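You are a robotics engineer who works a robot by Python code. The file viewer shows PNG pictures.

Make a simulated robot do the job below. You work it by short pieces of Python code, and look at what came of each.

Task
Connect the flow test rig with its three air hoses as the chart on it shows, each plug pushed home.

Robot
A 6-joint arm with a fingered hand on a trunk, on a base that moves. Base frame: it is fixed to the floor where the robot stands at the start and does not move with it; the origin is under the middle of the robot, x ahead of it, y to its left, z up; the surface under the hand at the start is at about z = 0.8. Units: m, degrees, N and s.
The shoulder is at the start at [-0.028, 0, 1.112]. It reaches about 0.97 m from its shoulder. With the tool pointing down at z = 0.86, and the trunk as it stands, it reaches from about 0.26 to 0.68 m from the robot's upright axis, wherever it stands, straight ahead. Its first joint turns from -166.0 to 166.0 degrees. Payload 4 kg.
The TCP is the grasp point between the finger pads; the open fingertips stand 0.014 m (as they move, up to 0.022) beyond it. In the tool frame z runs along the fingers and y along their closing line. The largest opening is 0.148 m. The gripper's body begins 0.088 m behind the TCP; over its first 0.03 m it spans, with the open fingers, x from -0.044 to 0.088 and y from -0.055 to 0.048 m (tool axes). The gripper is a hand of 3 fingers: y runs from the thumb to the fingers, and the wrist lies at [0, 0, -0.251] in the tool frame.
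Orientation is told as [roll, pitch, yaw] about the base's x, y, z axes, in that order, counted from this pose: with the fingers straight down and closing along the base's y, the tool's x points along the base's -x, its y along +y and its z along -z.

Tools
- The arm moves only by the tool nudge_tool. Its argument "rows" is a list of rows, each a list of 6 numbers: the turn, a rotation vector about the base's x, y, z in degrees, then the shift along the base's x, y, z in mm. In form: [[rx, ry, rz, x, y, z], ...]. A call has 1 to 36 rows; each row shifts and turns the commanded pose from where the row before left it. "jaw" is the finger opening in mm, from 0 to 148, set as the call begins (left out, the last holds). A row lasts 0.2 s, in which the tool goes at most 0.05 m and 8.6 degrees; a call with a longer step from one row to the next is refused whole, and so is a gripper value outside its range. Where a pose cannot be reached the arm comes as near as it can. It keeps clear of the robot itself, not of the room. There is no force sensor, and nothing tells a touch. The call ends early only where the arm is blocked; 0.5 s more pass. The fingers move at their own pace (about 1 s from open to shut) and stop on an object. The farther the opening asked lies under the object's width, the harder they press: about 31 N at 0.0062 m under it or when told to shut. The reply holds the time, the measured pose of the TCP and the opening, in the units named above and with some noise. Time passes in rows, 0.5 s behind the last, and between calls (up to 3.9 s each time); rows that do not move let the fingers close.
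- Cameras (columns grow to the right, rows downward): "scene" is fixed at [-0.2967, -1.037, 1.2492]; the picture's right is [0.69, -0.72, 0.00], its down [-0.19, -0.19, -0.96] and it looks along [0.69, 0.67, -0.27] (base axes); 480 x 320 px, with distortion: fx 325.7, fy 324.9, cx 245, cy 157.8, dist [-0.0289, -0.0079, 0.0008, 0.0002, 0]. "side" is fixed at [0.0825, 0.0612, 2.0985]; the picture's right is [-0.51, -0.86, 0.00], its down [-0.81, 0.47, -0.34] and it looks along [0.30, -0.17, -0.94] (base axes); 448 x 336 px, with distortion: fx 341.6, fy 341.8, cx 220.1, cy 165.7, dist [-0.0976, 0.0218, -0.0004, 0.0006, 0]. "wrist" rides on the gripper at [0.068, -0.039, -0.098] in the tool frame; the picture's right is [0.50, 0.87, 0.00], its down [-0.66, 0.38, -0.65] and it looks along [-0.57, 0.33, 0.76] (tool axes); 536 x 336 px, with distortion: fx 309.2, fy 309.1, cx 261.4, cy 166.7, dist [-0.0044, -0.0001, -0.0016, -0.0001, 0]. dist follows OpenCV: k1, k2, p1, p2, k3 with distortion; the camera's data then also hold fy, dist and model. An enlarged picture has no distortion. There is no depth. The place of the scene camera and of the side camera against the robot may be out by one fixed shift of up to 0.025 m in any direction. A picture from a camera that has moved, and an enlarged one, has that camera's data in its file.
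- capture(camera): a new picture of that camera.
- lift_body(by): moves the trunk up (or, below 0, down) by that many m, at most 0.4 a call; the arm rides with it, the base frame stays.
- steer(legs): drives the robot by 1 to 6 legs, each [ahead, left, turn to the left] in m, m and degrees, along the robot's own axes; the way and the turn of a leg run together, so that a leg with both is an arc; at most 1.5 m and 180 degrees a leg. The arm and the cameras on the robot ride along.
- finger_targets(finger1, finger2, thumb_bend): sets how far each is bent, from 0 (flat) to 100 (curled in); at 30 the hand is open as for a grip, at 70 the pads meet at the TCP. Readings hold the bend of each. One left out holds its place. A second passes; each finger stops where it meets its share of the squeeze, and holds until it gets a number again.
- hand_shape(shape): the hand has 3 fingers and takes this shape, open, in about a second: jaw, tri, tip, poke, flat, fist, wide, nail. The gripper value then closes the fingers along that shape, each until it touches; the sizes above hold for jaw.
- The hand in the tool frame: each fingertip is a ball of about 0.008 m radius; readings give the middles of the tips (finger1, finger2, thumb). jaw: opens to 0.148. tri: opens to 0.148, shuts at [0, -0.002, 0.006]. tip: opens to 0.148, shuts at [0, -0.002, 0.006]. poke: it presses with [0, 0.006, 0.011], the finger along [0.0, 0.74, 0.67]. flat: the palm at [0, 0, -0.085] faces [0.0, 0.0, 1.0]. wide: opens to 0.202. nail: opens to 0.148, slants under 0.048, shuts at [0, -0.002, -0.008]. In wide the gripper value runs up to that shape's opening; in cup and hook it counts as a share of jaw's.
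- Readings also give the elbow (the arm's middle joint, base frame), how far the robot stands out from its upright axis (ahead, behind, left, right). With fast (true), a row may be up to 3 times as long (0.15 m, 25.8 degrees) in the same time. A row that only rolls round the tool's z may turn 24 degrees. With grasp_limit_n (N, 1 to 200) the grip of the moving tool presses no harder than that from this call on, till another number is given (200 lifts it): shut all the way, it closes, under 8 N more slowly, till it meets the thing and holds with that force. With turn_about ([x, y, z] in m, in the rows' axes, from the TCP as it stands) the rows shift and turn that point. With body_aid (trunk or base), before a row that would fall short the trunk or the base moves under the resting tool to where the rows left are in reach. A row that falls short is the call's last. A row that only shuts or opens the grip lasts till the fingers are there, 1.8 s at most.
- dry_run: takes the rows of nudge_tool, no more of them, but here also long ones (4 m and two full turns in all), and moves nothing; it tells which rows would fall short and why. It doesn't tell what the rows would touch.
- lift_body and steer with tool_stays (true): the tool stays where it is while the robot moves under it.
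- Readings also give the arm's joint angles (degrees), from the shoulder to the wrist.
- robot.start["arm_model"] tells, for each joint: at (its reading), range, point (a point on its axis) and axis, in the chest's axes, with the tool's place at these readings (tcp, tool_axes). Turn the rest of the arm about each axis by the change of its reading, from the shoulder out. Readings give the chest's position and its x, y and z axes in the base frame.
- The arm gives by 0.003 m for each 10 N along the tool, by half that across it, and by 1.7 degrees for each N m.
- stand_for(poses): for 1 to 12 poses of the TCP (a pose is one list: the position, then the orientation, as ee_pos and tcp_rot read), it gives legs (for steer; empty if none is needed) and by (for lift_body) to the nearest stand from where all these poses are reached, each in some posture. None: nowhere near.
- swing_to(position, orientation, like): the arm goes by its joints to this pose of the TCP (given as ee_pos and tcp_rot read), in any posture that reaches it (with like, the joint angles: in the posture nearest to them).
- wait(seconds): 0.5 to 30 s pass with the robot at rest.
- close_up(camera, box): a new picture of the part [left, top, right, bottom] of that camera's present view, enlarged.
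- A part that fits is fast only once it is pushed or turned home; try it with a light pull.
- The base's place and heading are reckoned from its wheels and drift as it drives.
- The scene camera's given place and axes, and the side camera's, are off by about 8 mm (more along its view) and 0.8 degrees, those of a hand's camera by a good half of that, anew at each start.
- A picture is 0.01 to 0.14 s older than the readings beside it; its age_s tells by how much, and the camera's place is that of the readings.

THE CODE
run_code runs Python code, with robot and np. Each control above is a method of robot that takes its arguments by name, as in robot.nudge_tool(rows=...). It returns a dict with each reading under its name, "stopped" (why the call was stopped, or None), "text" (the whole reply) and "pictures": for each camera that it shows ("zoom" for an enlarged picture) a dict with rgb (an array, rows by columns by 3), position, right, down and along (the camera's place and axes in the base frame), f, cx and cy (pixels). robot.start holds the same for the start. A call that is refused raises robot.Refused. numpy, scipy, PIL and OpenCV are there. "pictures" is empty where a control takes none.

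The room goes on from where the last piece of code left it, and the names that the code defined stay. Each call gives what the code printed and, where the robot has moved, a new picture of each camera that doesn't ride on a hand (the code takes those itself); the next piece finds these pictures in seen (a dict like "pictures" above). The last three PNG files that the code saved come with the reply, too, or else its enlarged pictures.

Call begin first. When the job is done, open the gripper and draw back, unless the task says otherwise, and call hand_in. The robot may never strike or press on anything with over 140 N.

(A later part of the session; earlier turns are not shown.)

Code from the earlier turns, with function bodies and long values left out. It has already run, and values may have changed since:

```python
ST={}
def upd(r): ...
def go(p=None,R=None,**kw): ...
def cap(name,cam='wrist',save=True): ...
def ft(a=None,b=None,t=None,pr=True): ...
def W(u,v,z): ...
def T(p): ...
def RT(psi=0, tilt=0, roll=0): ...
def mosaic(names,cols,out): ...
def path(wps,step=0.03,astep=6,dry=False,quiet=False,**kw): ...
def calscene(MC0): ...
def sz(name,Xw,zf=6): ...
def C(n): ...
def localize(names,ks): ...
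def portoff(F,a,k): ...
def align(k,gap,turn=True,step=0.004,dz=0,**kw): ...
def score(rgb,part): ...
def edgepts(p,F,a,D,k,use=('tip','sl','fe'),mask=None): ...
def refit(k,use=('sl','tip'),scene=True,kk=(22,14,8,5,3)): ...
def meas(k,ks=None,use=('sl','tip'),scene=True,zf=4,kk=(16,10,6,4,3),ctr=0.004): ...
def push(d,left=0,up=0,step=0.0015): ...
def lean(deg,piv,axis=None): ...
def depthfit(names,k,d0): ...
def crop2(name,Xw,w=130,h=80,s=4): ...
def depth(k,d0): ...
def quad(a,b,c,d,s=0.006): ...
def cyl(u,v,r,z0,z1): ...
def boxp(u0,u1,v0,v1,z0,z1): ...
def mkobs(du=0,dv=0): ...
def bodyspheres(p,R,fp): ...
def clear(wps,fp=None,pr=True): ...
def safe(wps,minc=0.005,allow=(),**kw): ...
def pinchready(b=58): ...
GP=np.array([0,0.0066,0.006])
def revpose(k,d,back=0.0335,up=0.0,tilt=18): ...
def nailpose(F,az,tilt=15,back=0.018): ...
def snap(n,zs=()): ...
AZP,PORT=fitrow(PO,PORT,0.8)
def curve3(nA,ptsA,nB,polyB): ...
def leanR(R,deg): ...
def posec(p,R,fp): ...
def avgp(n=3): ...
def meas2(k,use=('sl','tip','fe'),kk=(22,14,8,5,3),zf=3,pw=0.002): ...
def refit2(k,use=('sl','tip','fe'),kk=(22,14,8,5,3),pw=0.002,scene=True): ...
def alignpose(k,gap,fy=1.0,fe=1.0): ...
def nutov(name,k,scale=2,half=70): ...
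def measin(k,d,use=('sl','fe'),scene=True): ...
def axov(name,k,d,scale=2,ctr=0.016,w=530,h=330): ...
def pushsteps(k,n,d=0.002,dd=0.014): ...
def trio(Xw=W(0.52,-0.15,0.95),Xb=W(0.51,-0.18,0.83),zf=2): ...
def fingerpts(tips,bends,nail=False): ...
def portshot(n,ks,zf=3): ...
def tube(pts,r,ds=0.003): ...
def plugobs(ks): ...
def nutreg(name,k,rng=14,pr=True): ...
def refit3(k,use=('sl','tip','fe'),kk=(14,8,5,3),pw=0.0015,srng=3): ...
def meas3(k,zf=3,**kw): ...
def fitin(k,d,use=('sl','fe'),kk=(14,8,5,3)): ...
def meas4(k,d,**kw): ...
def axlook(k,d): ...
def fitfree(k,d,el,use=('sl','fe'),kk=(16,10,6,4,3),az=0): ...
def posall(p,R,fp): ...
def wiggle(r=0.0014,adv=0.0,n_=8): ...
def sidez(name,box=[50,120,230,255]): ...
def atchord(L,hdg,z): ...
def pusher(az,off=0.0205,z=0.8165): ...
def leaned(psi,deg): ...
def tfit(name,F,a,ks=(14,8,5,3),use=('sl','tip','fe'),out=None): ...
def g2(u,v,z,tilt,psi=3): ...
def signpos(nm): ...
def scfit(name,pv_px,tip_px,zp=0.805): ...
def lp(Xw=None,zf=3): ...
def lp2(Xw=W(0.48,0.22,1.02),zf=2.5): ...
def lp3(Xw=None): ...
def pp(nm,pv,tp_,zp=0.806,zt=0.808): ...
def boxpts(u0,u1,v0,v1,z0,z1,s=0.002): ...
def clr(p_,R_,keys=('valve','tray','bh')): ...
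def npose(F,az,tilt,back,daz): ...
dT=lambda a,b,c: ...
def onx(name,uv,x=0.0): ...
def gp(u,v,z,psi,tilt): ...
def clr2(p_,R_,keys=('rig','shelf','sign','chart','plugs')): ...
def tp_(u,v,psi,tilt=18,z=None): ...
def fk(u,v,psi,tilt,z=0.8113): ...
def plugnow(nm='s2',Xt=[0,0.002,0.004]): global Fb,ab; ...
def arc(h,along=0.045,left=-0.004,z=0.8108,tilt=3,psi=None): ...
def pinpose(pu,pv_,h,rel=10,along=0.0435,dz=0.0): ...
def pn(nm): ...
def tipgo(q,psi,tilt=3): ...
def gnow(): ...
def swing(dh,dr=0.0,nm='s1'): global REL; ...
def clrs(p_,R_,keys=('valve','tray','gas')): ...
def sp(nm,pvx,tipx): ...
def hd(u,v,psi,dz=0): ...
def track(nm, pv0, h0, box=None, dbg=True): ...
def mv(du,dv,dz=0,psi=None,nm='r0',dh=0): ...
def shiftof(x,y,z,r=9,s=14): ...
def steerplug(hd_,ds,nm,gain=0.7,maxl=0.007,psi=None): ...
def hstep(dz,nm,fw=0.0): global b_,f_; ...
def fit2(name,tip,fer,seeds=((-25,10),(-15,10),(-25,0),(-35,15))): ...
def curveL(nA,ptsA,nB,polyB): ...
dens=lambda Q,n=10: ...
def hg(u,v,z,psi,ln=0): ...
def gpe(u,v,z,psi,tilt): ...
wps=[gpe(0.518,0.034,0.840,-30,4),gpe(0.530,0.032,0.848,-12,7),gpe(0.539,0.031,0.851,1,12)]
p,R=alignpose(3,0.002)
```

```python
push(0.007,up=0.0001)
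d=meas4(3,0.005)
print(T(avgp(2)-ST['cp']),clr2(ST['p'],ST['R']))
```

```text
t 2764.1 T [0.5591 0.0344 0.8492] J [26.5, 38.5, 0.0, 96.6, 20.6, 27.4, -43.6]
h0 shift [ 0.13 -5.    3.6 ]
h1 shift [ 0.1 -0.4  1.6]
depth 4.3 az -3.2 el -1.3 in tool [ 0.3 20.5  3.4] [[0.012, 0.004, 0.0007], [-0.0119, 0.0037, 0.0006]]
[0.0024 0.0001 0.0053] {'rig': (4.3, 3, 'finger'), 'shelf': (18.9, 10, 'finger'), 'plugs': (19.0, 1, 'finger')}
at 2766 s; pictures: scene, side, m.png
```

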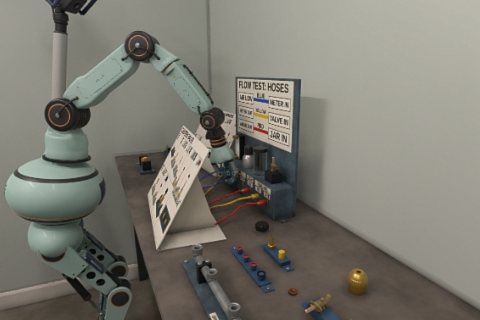

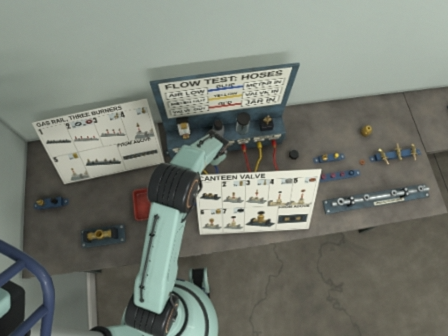

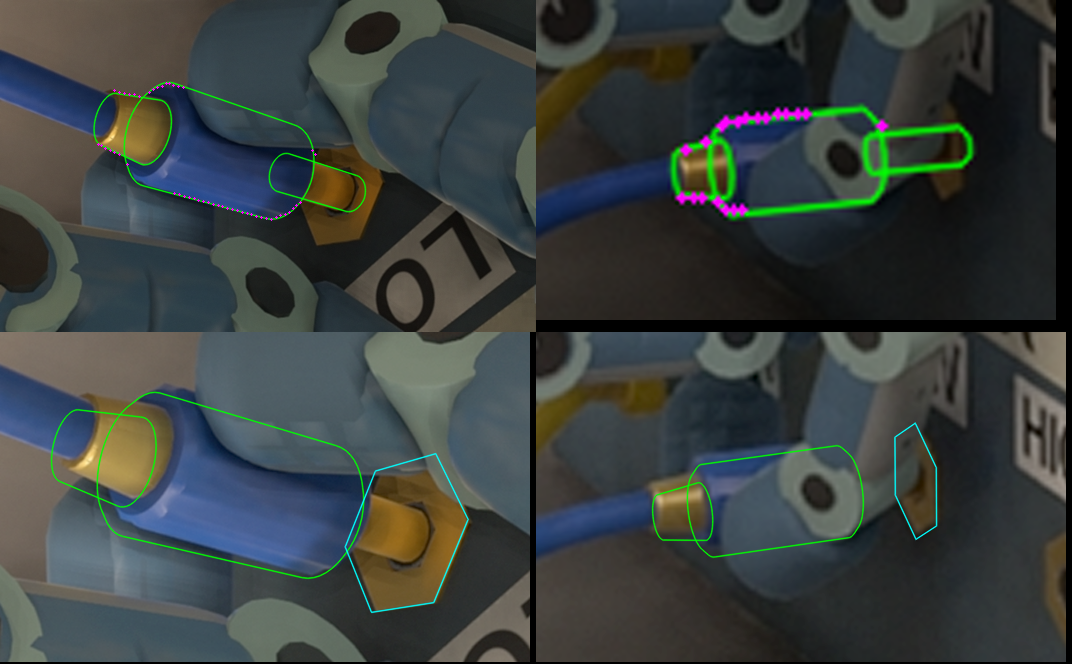

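```python
push(0.0,left=-0.0012,up=-0.0004)
print(T(ST['cR'][:,2]))
lean(5,[0,0.004,0.001])
print(clr2(ST['p'],ST['R']))
push(0.002)
d=meas4(3,0.0065)
print(T(avgp(2)-ST['cp']),clr2(ST['p'],ST['R']))
```

```text
t 2765.9 T [0.5604 0.0324 0.8485] J [26.6, 38.6, 0.0, 96.4, 20.6, 27.5, -43.7]
[ 0.2234  0.003  -0.9747]
t 2767.0 T [0.5596 0.0311 0.8467] J [27.8, 37.8, 0.0, 100.3, 34.2, 22.1, -57.9]
tool z [ 0.3075  0.0039 -0.9515]
{'rig': (6.6, 1, 'finger'), 'sign': (17.7, 25, 'wrist')}
t 2767.6 T [0.5607 0.0315 0.8476] J [27.7, 37.9, 0.0, 100.2, 34.0, 22.1, -57.5]
h0 shift [ 0.12 -1.6   0.6 ]
h1 shift [0.08 0.2  1.2 ]
depth 4.6 az 0.1 el 3.2 in tool [ 0.4 20.   3.8] [[0.0119, 0.0036, 0.0005], [-0.0119, 0.0037, 0.0006]]
[ 0.002  -0.0015  0.0046] {'rig': (6.0, 3, 'finger'), 'sign': (19.5, 25, 'wrist')}
at 2769 s; pictures: scene, side, m.png
```

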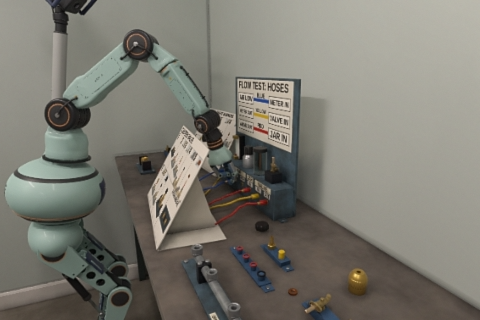

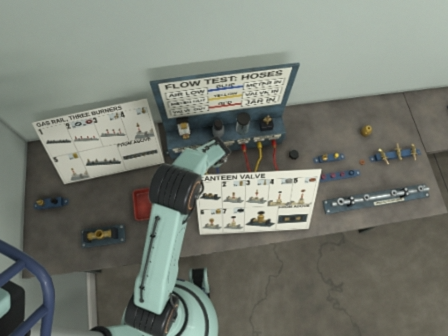

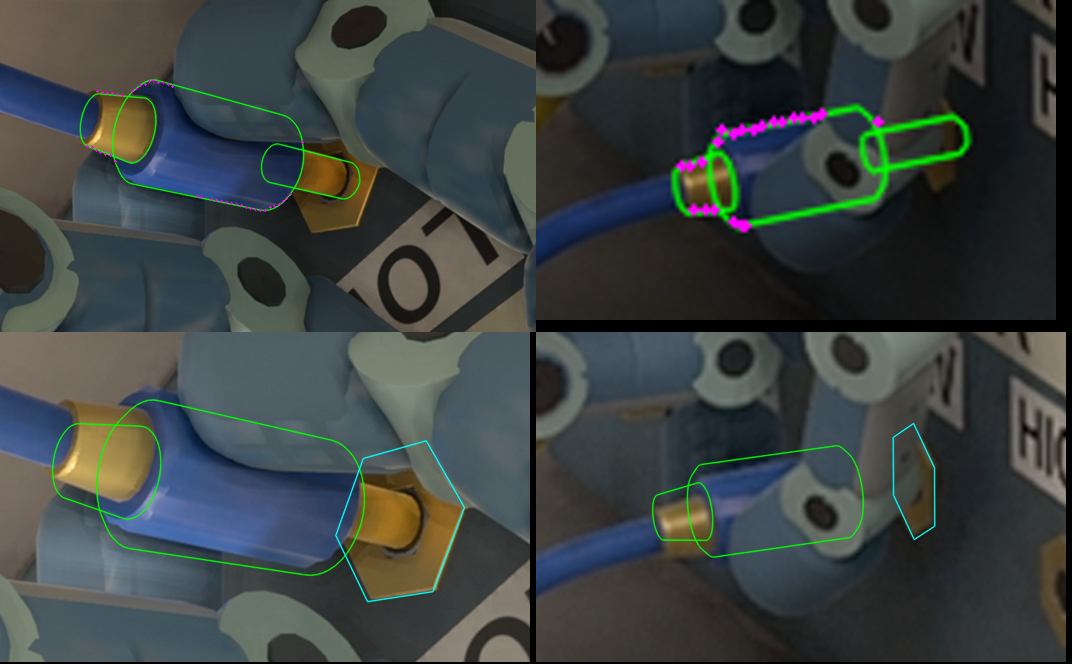

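```python
push(0.0,up=0.0017)
wiggle(0.0010,0.0015)
d=meas4(3,0.0065)
print(T(avgp(2)-ST['cp']),clr2(ST['p'],ST['R']))
```

```text
t 2769.8 T [0.5606 0.0323 0.8495] J [27.7, 37.6, 0.0, 100.3, 33.7, 22.3, -57.2]
t 2774.0 T [0.5614 0.032  0.849 ] J [27.6, 37.8, 0.0, 99.9, 33.4, 22.4, -56.7]
h0 shift [ 0.1 -1.6 -4.8]
h1 shift [ 0.08 -0.4   1.6 ]
depth 5.5 az -0.6 el -0.4 in tool [-0.3 19.2  4.1] [[0.0114, 0.0045, 0.001], [-0.012, 0.0029, 0.0006]]
[ 0.0009 -0.001   0.0042] {'rig': (5.4, 1, 'finger')}
at 2776 s; pictures: scene, side, m.png
```

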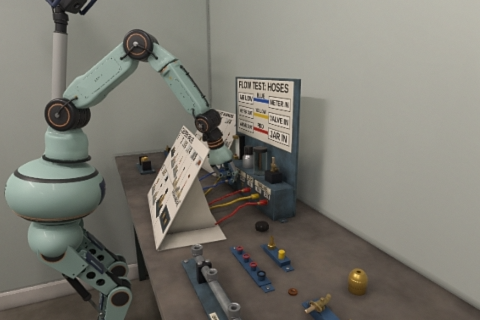

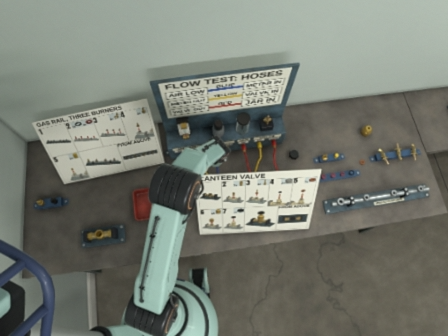

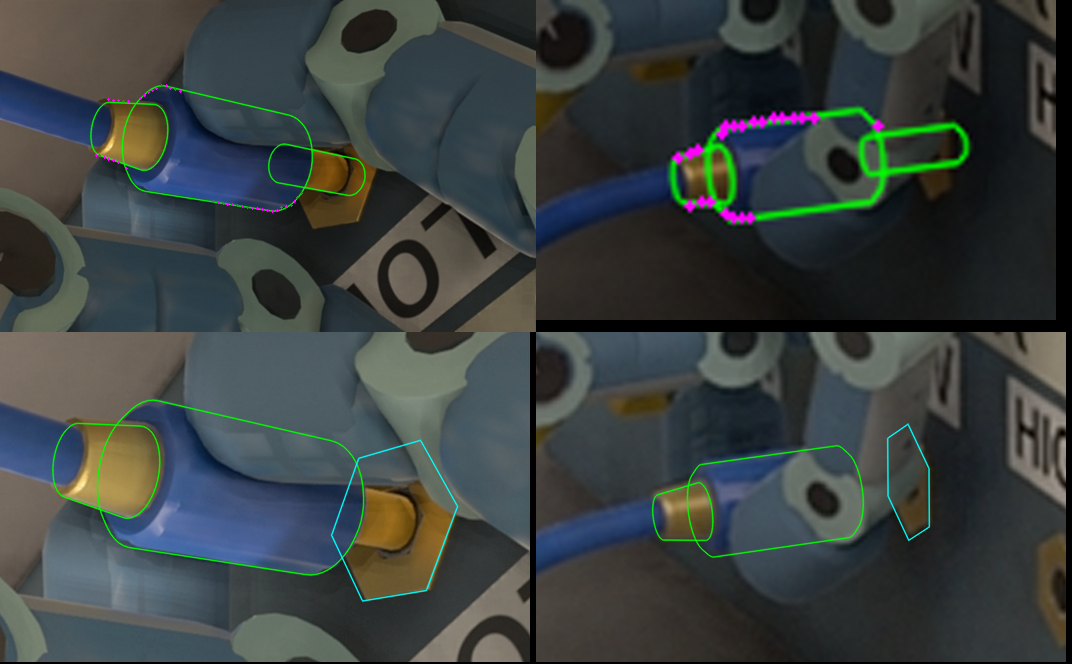

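```python
push(0.002,step=0.001)
d=meas4(3,0.007)
print(T(avgp(2)-ST['cp']),clr2(ST['p'],ST['R']))
```

```text
t 2776.2 T [0.5637 0.0309 0.849 ] J [27.5, 38.0, 0.0, 99.5, 33.1, 22.6, -56.3]
h0 shift [  0.09 -11.6    0.2 ]
h1 shift [ 0.06 -0.6   1.8 ]
depth 6.0 az -0.1 el -0.2 in tool [ 1.4 19.   3.8] [[0.0114, 0.002, 0.0006], [-0.0122, 0.0021, 0.0013]]
[ 0.0014 -0.0021  0.0042] {'rig': (3.7, 3, 'finger'), 'shelf': (19.0, 10, 'finger')}
at 2778 s; pictures: scene, side, m.png
```

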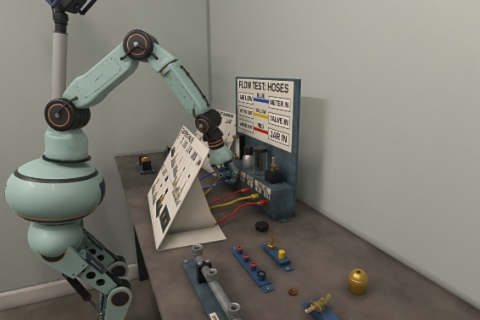

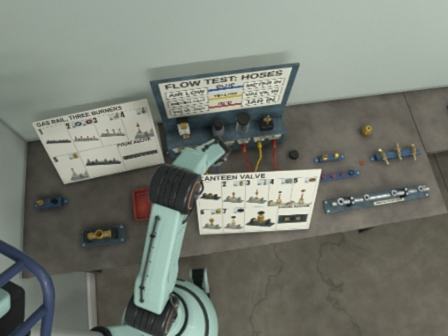

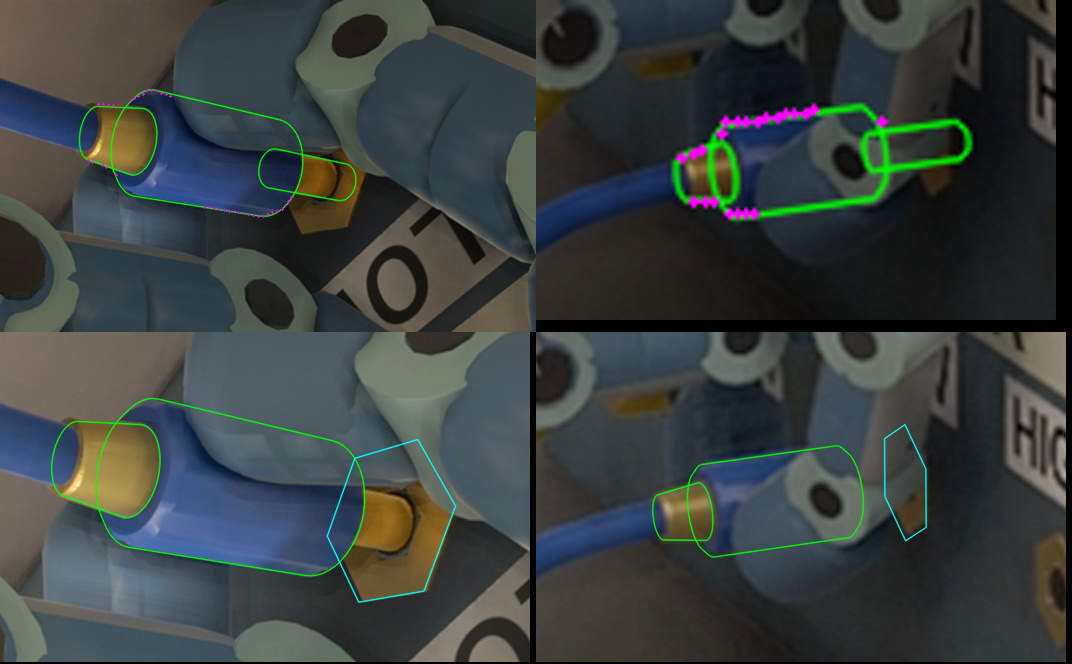

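```python
lean(2,[0,0.002,0.001])
wiggle(0.0014,0.001)
d=meas4(3,0.007)
print(T(avgp(2)-ST['cp']),clr2(ST['p'],ST['R']))
```

```text
t 2778.4 T [0.5638 0.0303 0.8488] J [28.0, 37.7, 0.0, 100.8, 39.4, 21.0, -62.9]
tool z [ 0.3405  0.0043 -0.9402]
t 2782.7 T [0.5655 0.03   0.8498] J [28.0, 37.8, 0.0, 100.6, 39.1, 21.1, -62.5]
h0 shift [ 0.09 -4.    8.4 ]
h1 shift [ 0.06 -0.2   1.4 ]
depth 7.1 az 2.4 el 0.0 in tool [ 1.8 17.5  5.9] [[0.0139, 0.0018, 0.0008], [-0.0122, 0.0021, 0.0013]]
[ 0.0022 -0.003   0.0052] {'rig': (1.2, 1, 'finger'), 'shelf': (18.2, 10, 'finger'), 'sign': (17.4, 25, 'wrist')}
at 2784 s; pictures: scene, side, m.png
```

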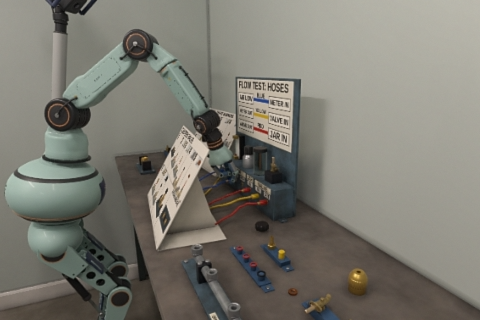

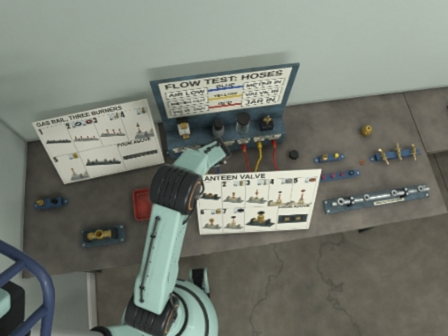

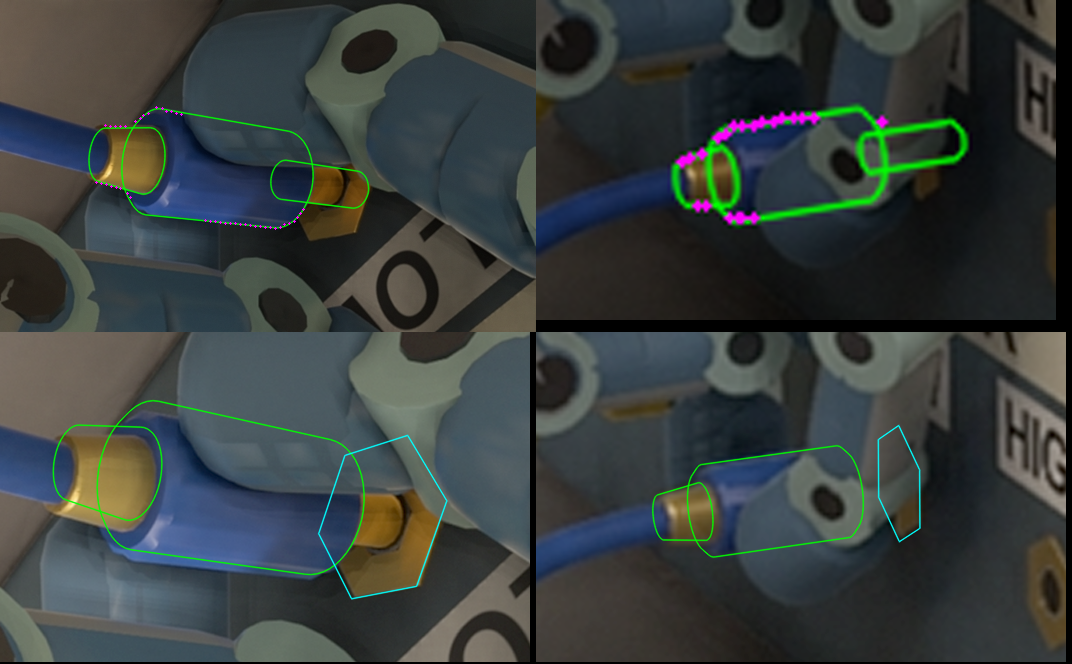

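```python
push(0.0,left=0.0012,up=-0.0003,step=0.001)
wiggle(0.0009,0.0012)
d=meas4(3,0.008)
print(T(avgp(2)-ST['cp']),clr2(ST['p'],ST['R']))
```

```text
t 2785.1 T [0.5643 0.032  0.8483] J [27.8, 37.7, 0.0, 100.9, 39.4, 20.8, -62.7]
t 2789.4 T [0.5665 0.0332 0.8489] J [27.6, 37.7, 0.0, 100.6, 38.8, 20.9, -61.9]
h0 shift [  0.1 -11.    3. ]
h1 shift [0.07 0.2  1.4 ]
depth 9.5 az -2.9 el -1.8 in tool [ 0.6 18.4  5.1] [[0.0116, 0.0018, 0.0011], [-0.0122, 0.0021, 0.0013]]
[ 0.0019 -0.0009  0.0045] {'rig': (1.2, 1, 'finger'), 'shelf': (17.3, 10, 'finger'), 'sign': (16.8, 25, 'wrist')}
at 2791 s; pictures: scene, side, m.png
```

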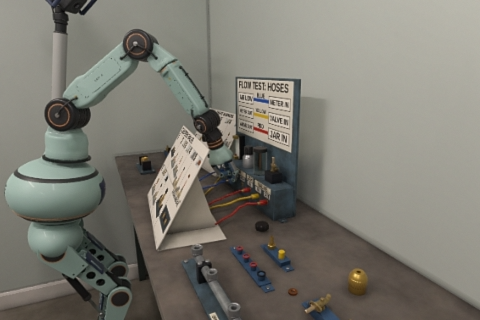

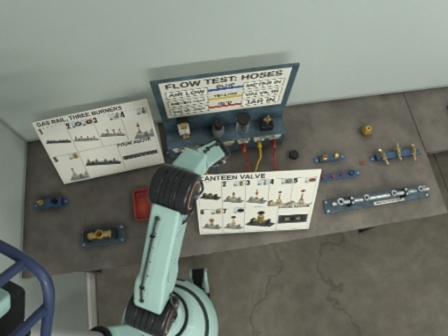

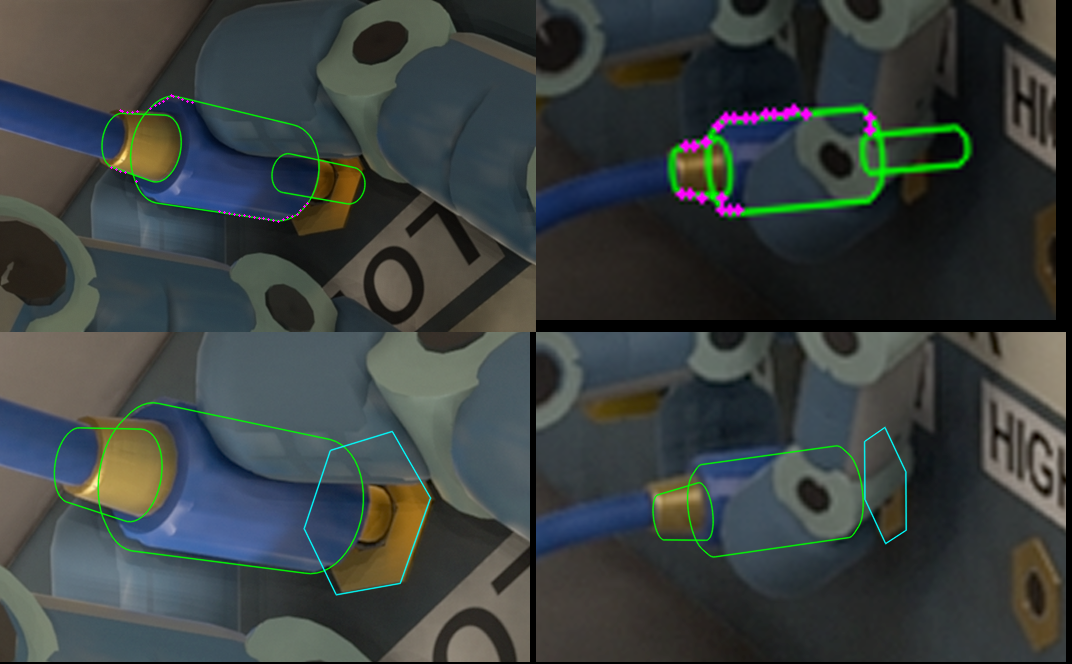

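```python
push(0.0,left=-0.0007,up=-0.0006,step=0.001)
wiggle(0.0009,0.0010)
d=meas4(3,0.010)
print(T(avgp(2)-ST['cp']),clr2(ST['p'],ST['R']))
```

```text
t 2791.6 T [0.5667 0.0333 0.8481] J [27.7, 37.9, 0.0, 100.5, 38.9, 21.0, -62.1]
t 2796.1 T [0.5671 0.0331 0.8481] J [27.6, 37.9, 0.0, 100.4, 38.9, 21.0, -62.1]
h0 shift [ 0.11 -8.6   4.4 ]
h1 shift [0.05 0.4  0.8 ]
depth 10.2 az -1.5 el 1.5 in tool [ 0.4 18.9  5.4] [[0.0116, 0.0018, 0.0011], [-0.0122, 0.0021, 0.0013]]
[ 0.0015 -0.0004  0.0043] {'rig': (0.6, 1, 'finger'), 'shelf': (17.0, 10, 'finger'), 'sign': (17.2, 25, 'wrist')}
at 2798 s; pictures: scene, side, m.png
```

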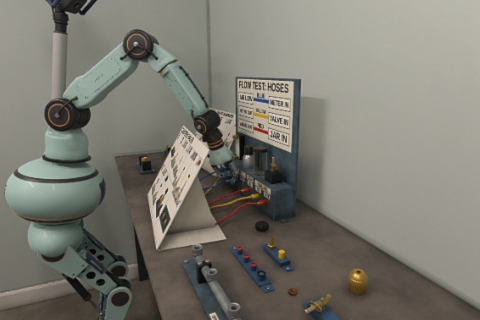

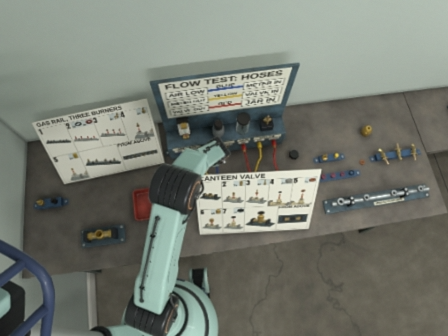

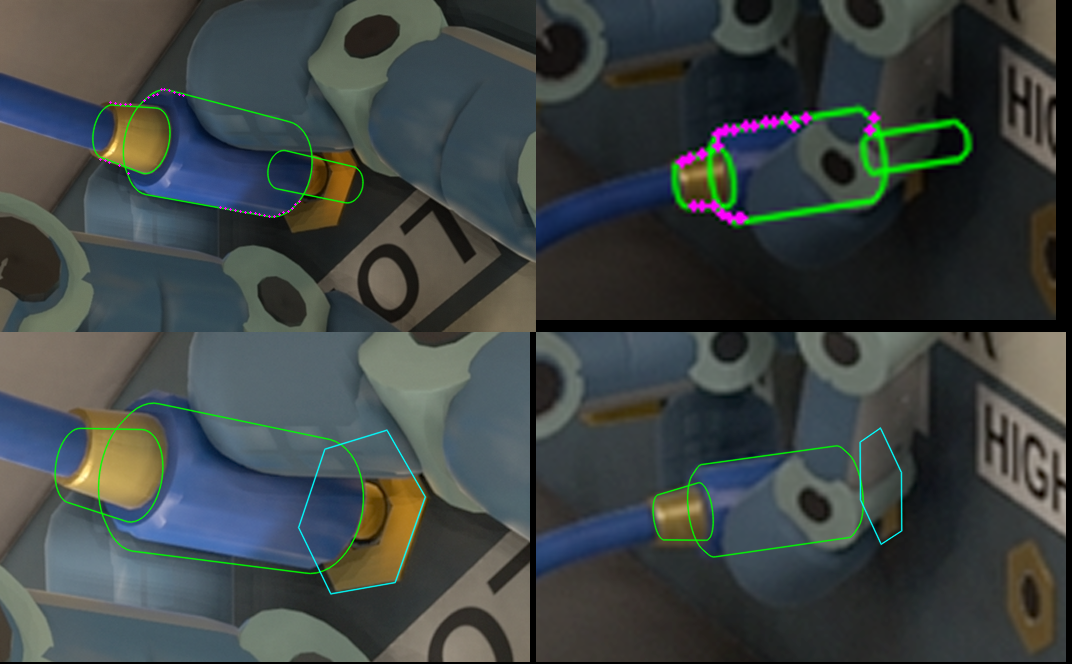

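```python
push(-0.002,left=-0.0004,step=0.001)
ft(67,67)
push(-0.003,step=0.001)
ft(63,63)
print(T(avgp(2)-ST['cp']),clr2(ST['p'],ST['R']))
d=meas4(3,0.010)
```

```text
t 2798.2 T [0.5677 0.0319 0.8484] J [27.8, 37.9, 0.0, 100.5, 39.1, 21.0, -62.3]
(67, 67, None) 0.0383 [67.0, 67.0, 100.0] [[0.0129, 0.006, 0.0052], [-0.0117, 0.0051, 0.0062], [-0.0001, 0.0269, -0.0394]] None
t 2800.2 T [0.5628 0.0314 0.85  ] J [28.0, 37.4, 0.0, 101.2, 39.9, 20.9, -63.4]
(63, 63, None) 0.0364 [62.0, 62.0, 100.0] [[0.0196, 0.0104, 0.0071], [-0.0194, 0.011, 0.0063], [0.0, 0.0283, -0.0376]] None
[ 0.0039 -0.0012  0.0062] {'rig': (-3.9, 1, 'finger'), 'sign': (15.8, 25, 'wrist'), 'plugs': (13.3, 1, 'finger')}
h0 shift [0.14 0.2  2.  ]
h1 shift [ 0.03  2.   -2.6 ]
depth 11.1 az 1.9 el 6.1 in tool [-0.1 21.9  8.3] [[0.0184, 0.0112, 0.007], [-0.0178, 0.0112, 0.0057]]
at 2803 s; pictures: scene, side, m.png
```

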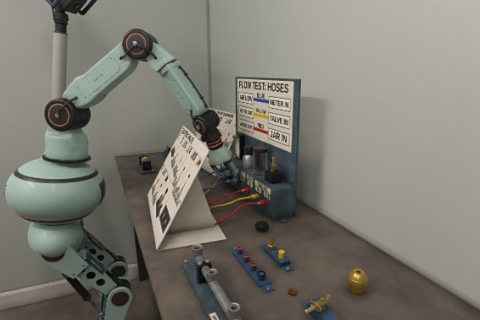

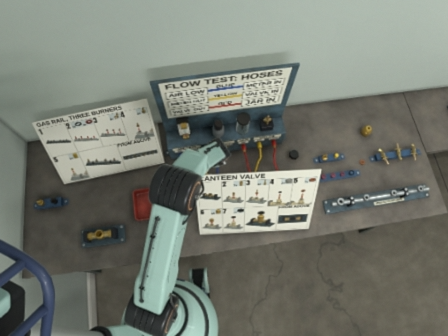

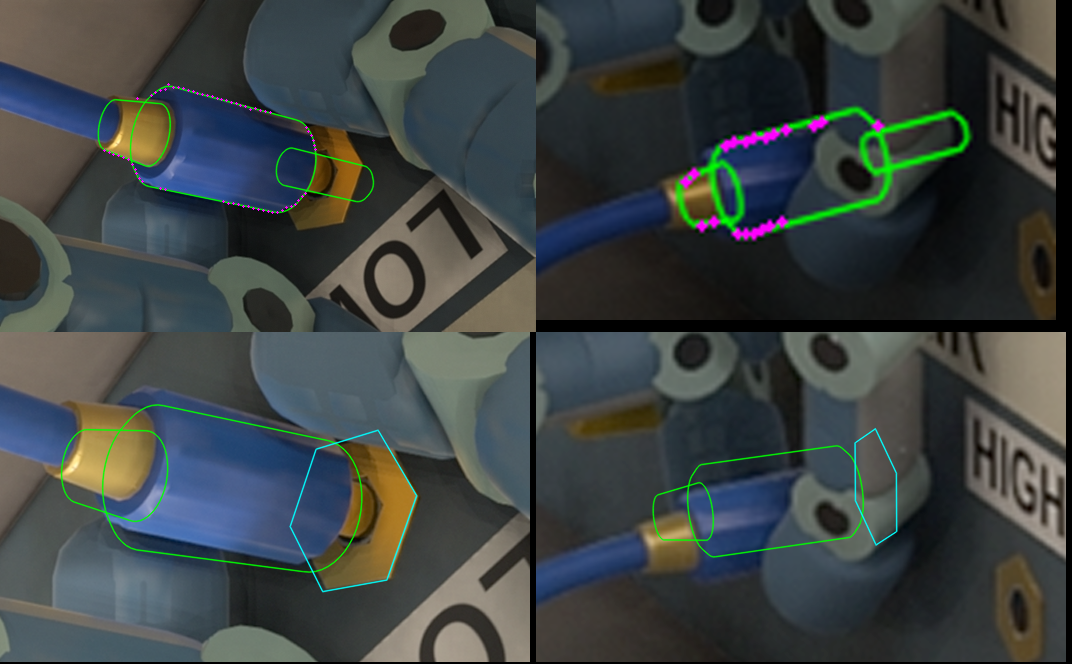

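```python
c=T(ST['cp']); print(c, ST['r'].get('shape'))
wps=[(W(c[0]-0.005,c[1],c[2]+0.006),RT(0.7,19)),(W(c[0]-0.012,c[1],c[2]+0.028),RT(0.7,15)),(W(0.535,0.032,0.91),RT(0,8)),(W(0.520,0.032,0.95),RT(0,0))]
for i in range(1,5):
    w=clear(wps[:i])
```

```text
[0.5606 0.0331 0.8438] fingers
clearance mm {'sign': (10, 'wrist'), 'rig': (9, 'finger'), 'shelf': (24, 'finger'), 'plugs': (18, 'finger'), 'yhose2': (24, 'finger')}
clearance mm {'sign': (10, 'wrist'), 'rig': (9, 'finger'), 'shelf': (24, 'finger'), 'plugs': (18, 'finger'), 'yhose2': (24, 'finger')}
clearance mm {'sign': (10, 'wrist'), 'rig': (9, 'finger'), 'shelf': (24, 'finger'), 'plugs': (18, 'finger'), 'yhose2': (24, 'finger')}
clearance mm {'sign': (10, 'wrist'), 'rig': (9, 'finger'), 'shelf': (24, 'finger'), 'plugs': (18, 'finger'), 'yhose2': (24, 'finger')}
at 2803 s; pictures: none, as the robot has not moved
```

```python
safe(wps,step=0.006,astep=2)
sz('q2',PORT[3],6); cap('q1',save=False); mosaic(['q1','q2'],2,'m')
wps=[(W(0.516,0.032,0.95),RT(-60,0)),(W(0.516,0.032,0.95),RT(-120,0)),(W(0.516,0.032,0.95),RT(-179,0))]
w=clear(wps); path(wps,dry=True)
ST_cp,ST_cR=ST['cp'],ST['cR']
for up in (0.06,0.04,0.022,0.0):
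    p,R=revpose(3,0.010,back=0.033,up=up); print(up,T(p),clrs(p,R,keys=('rig','shelf','sign','chart','plugs','yhose2')))
print(GP)
```

```text
clearance mm {'sign': (10, 'wrist'), 'rig': (9, 'finger'), 'shelf': (24, 'finger'), 'plugs': (18, 'finger'), 'yhose2': (24, 'finger')}
every row is in reach
t 2807.4 T [0.5234 0.0321 0.9554] J [26.5, 29.9, 0.0, 90.2, 4.7, 52.7, -28.6]
clearance mm {'shelf': (24, 'finger')}
every row is in reach
0.06 [0.5577 0.0313 0.9186] {}
0.04 [0.5577 0.0313 0.8986] {}
0.022 [0.5577 0.0313 0.8806] {}
0.0 [0.5577 0.0313 0.8586] {'rig': (17.0, 17), 'sign': (19.9, 25)}
[0.     0.0066 0.006 ]
at 2807 s; pictures: scene, side, m.png
```

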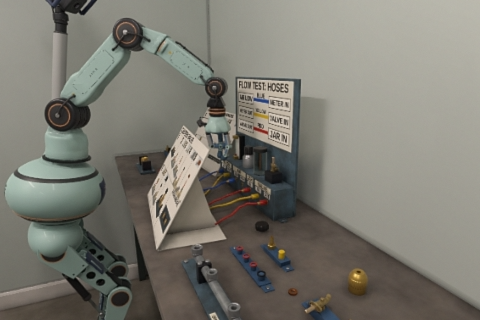

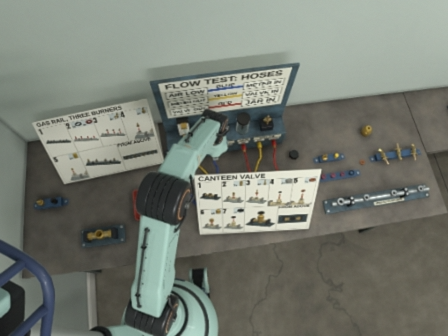

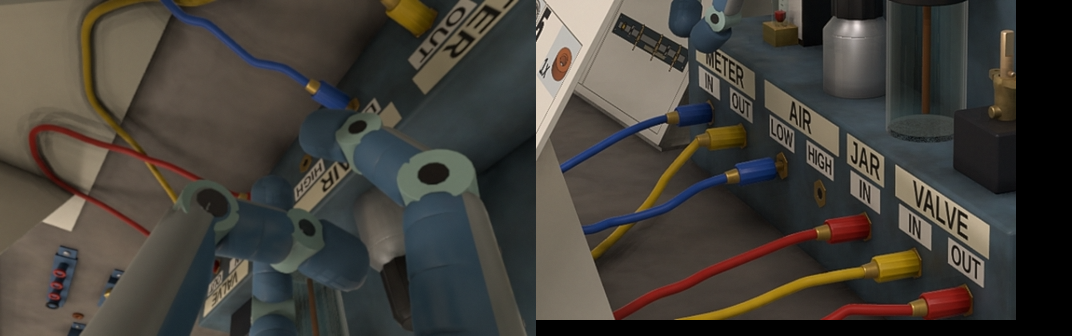

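```python
pinchready(62)
safe(wps)
p,R=revpose(3,0.010,back=0.033,up=0.06)
safe([(W(0.535,0.032,0.94),RT(-179.3,-8)),(p,R)])
p,R=revpose(3,0.010,back=0.033,up=0.024)
e=avgp(2)-ST['cp']; print(T(e))
safe([(p-e,R)],step=0.01)
d,o=measin(3,0.010)
```

```text
[62.0, 62.0, 100.0] [[0.0193, 0.0109, 0.0062], [-0.02, 0.0123, 0.0063], [-0.0001, 0.0285, -0.0381]]
clearance mm {'shelf': (22, 'finger')}
every row is in reach
t 2815.2 T [0.5202 0.0298 0.9543] J [26.8, 29.4, 0.0, 91.2, 4.7, 51.9, 150.4]
every row is in reach
t 2816.5 T [0.5598 0.0299 0.923 ] J [28.5, 29.4, 0.0, 100.2, 26.0, 29.3, 131.3]
[ 0.0021 -0.0014  0.0046]
every row is in reach
t 2818.9 T [0.5572 0.03   0.8836] J [28.2, 33.5, 0.0, 101.2, 30.6, 24.8, 126.3]
ports seen [] dp [0. 0. 0.]
depth 9.5 az -1.5 el 4.3 | grip point is: ahead -0.8 left 2.5 up -28.9 [[0.0193, 0.0109, 0.0062], [-0.02, 0.0123, 0.0063], [-0.0005, 0.0285, -0.0379]] lag [-1.3  2.6 -5.9]
at 2819 s; pictures: scene, side, m1.png
```

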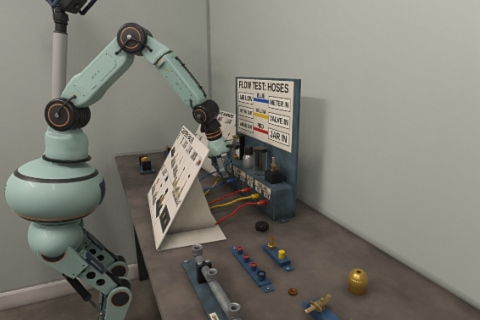

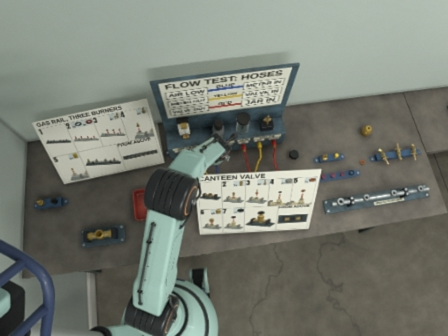

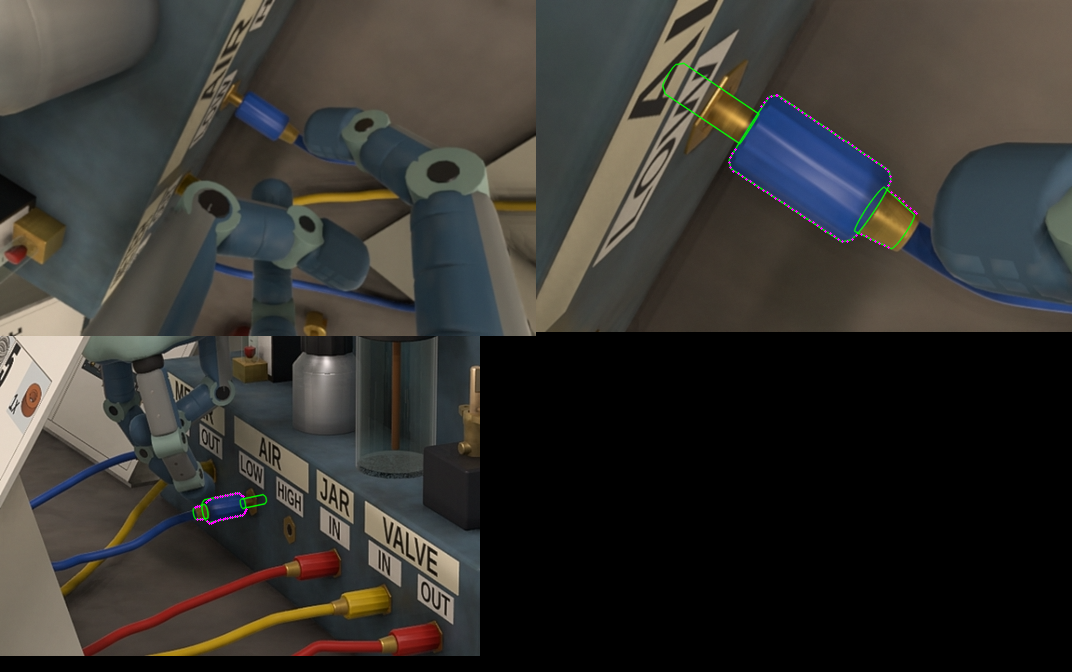

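```python
m=avgp(2); print(T(m))
push(-0.0008,left=0.002,up=0.8572-m[2]+0.008,step=0.005)
m=avgp(2); print(T(m))
push(0,up=0.8570-m[2],step=0.002)
m=avgp(2); print(T(m))
d,o=measin(3,0.0095)
```

```text
[0.557  0.0301 0.8838]
t 2821.6 T [0.5577 0.0318 0.864 ] J [27.9, 35.4, 0.0, 101.3, 32.9, 22.9, 124.0]
[0.5576 0.0317 0.8639]
t 2823.6 T [0.5567 0.0313 0.8583] J [27.8, 36.2, 0.0, 101.4, 33.8, 22.2, 123.1]
[0.5568 0.0315 0.8584]
ports seen [] dp [0. 0. 0.]
depth 10.1 az -1.3 el 3.8 | grip point is: ahead -1.3 left -0.1 up -3.1 [[0.0193, 0.0109, 0.0062], [-0.02, 0.0123, 0.0063], [0.0, 0.0292, -0.0377]] lag [-1.9  3.2 -6. ]
at 2825 s; pictures: scene, side, m1.png
```

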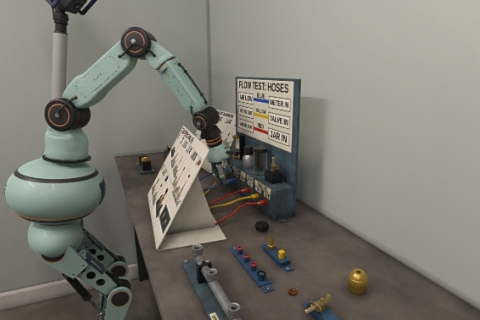

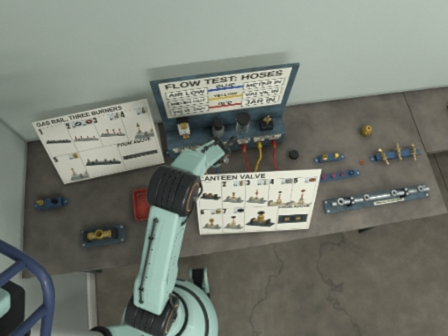

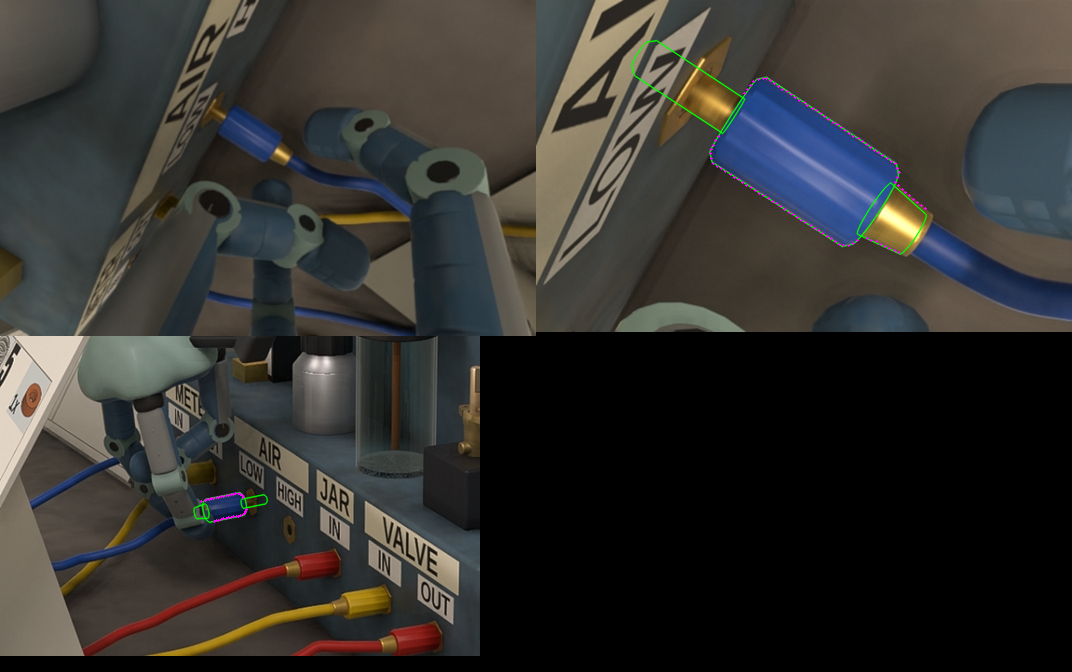

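```python
push(0,up=-0.002,step=0.001)
print(T(avgp(2)))
ft(65.5,65.5); ft(67.5,67.5); ft(69,69)
print(T(avgp(2)))
axlook(3,0.010)
```

```text
t 2825.9 T [0.5573 0.0316 0.8556] J [27.9, 36.4, 0.0, 101.4, 34.2, 22.1, 122.7]
[0.5573 0.0315 0.8556]
(65.5, 65.5, None) 0.0354 [65.0, 65.0, 100.0] [[0.0146, 0.0088, 0.006], [-0.0154, 0.0082, 0.006], [-0.0005, 0.0273, -0.0372]] None
(67.5, 67.5, None) 0.0353 [67.0, 67.0, 100.0] [[0.0123, 0.007, 0.0067], [-0.0116, 0.007, 0.0063], [0.0003, 0.0286, -0.0384]] None
(69, 69, None) 0.0365 [69.0, 68.0, 100.0] [[0.009, 0.0039, 0.0072], [-0.0103, 0.0052, 0.006], [0.0003, 0.0286, -0.0384]] None
[0.5572 0.0317 0.856 ]
tips [[0.0097, 0.0035, 0.0061], [-0.0105, 0.004, 0.0053]] [69.0, 68.0, 100.0] cmd [0.5548 0.0347 0.8504] lag [-2.4  3.  -5.6]
at 2832 s; pictures: scene, side, m.png
```

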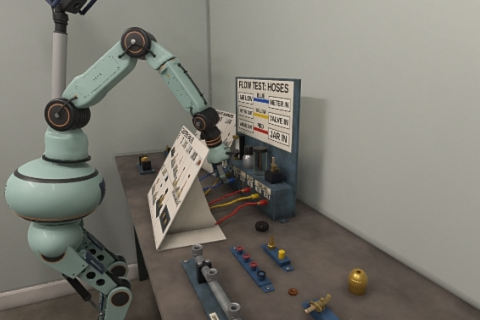

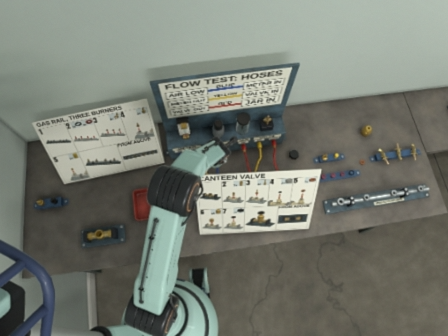

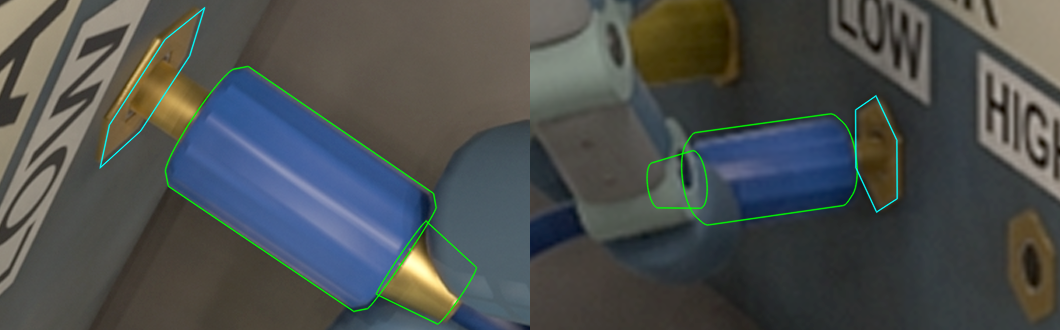

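```python
push(0.003,up=0.0007,step=0.001)
ft(73,73)
pushsteps(3,3,0.002,0.013)
```

```text
t 2833.4 T [0.5583 0.0334 0.8575] J [27.8, 36.5, 0.0, 100.9, 33.3, 22.5, 123.6]
(73, 73, None) 0.037 [69.0, 69.0, 100.0] [[0.0096, 0.0039, 0.0059], [-0.0082, 0.0041, 0.006], [0.0003, 0.0279, -0.0396]] None
cmd 0.5598 lag [ 0.2  3.1 -5.6] [[0.0101, 0.0051, 0.0056], [-0.0086, 0.0052, 0.0062]] [69.0, 69.0, 100.0]
cmd 0.5618 lag [ 1.2  1.7 -5.5] [[0.0108, 0.0061, 0.0064], [-0.0092, 0.0057, 0.006]] [68.0, 69.0, 100.0]
cmd 0.5638 lag [ 2.9  1.8 -6.8] [[0.0102, 0.0065, 0.0058], [-0.009, 0.0074, 0.0058]] [68.0, 68.0, 100.0]
tips [[0.0102, 0.0065, 0.0058], [-0.009, 0.0074, 0.0058]] [68.0, 68.0, 100.0] cmd [0.5638 0.0348 0.8511] lag [ 2.8  1.8 -6.8]
at 2841 s; pictures: scene, side, m1.png, m.png
```

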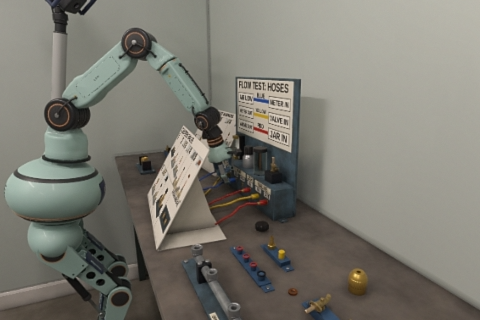

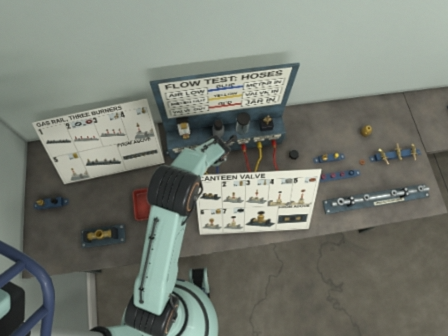

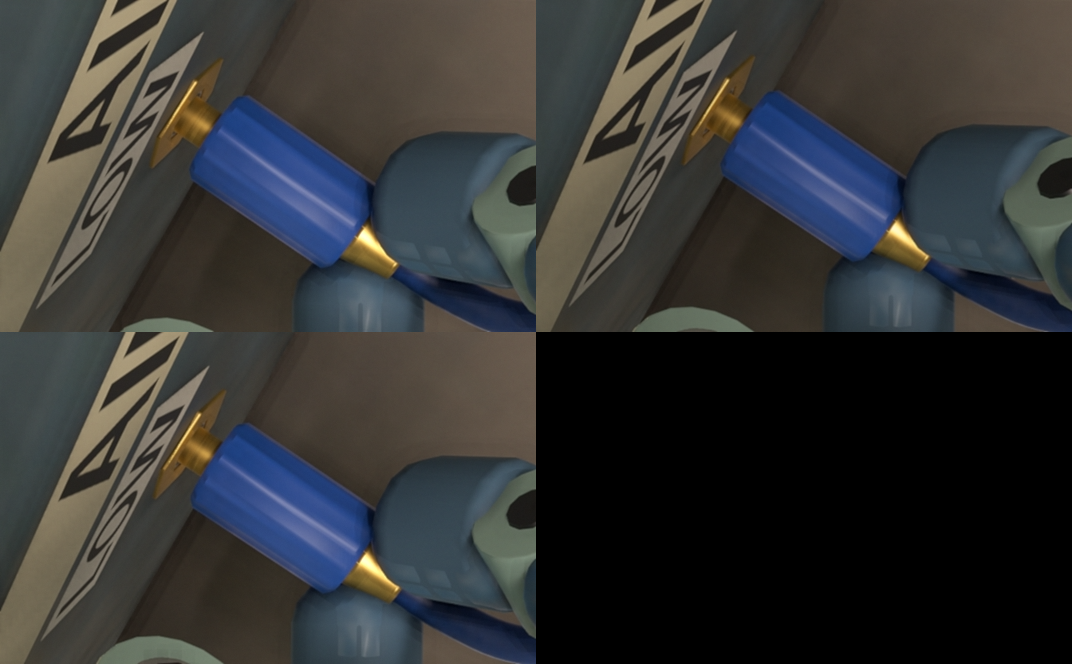

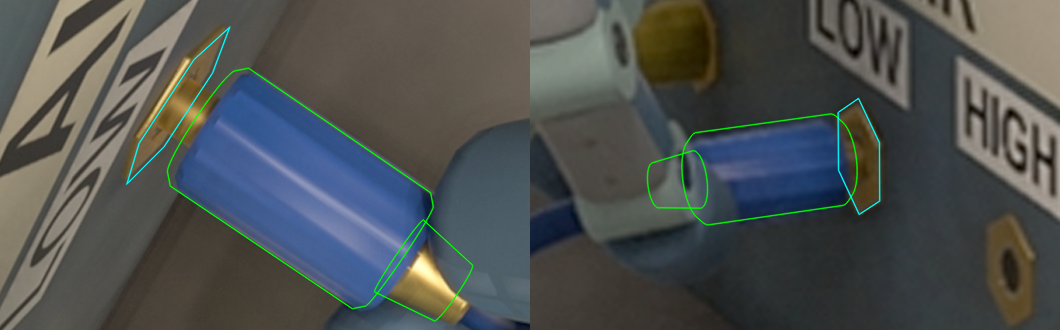

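```python
pushsteps(3,2,0.002,0.015)
```

```text
cmd 0.5658 lag [ 1.9  0.8 -6.8] [[0.0099, 0.008, 0.0058], [-0.0082, 0.0082, 0.0064]] [68.0, 68.0, 100.0]
cmd 0.5678 lag [ 2.7  2.9 -6.8] [[0.0106, 0.0086, 0.0058], [-0.0082, 0.0082, 0.0064]] [67.0, 68.0, 100.0]
tips [[0.0106, 0.0086, 0.0058], [-0.0082, 0.0082, 0.0064]] [67.0, 68.0, 100.0] cmd [0.5678 0.0348 0.8511] lag [ 2.7  2.9 -6.8]
at 2846 s; pictures: scene, side, m1.png, m.png
```

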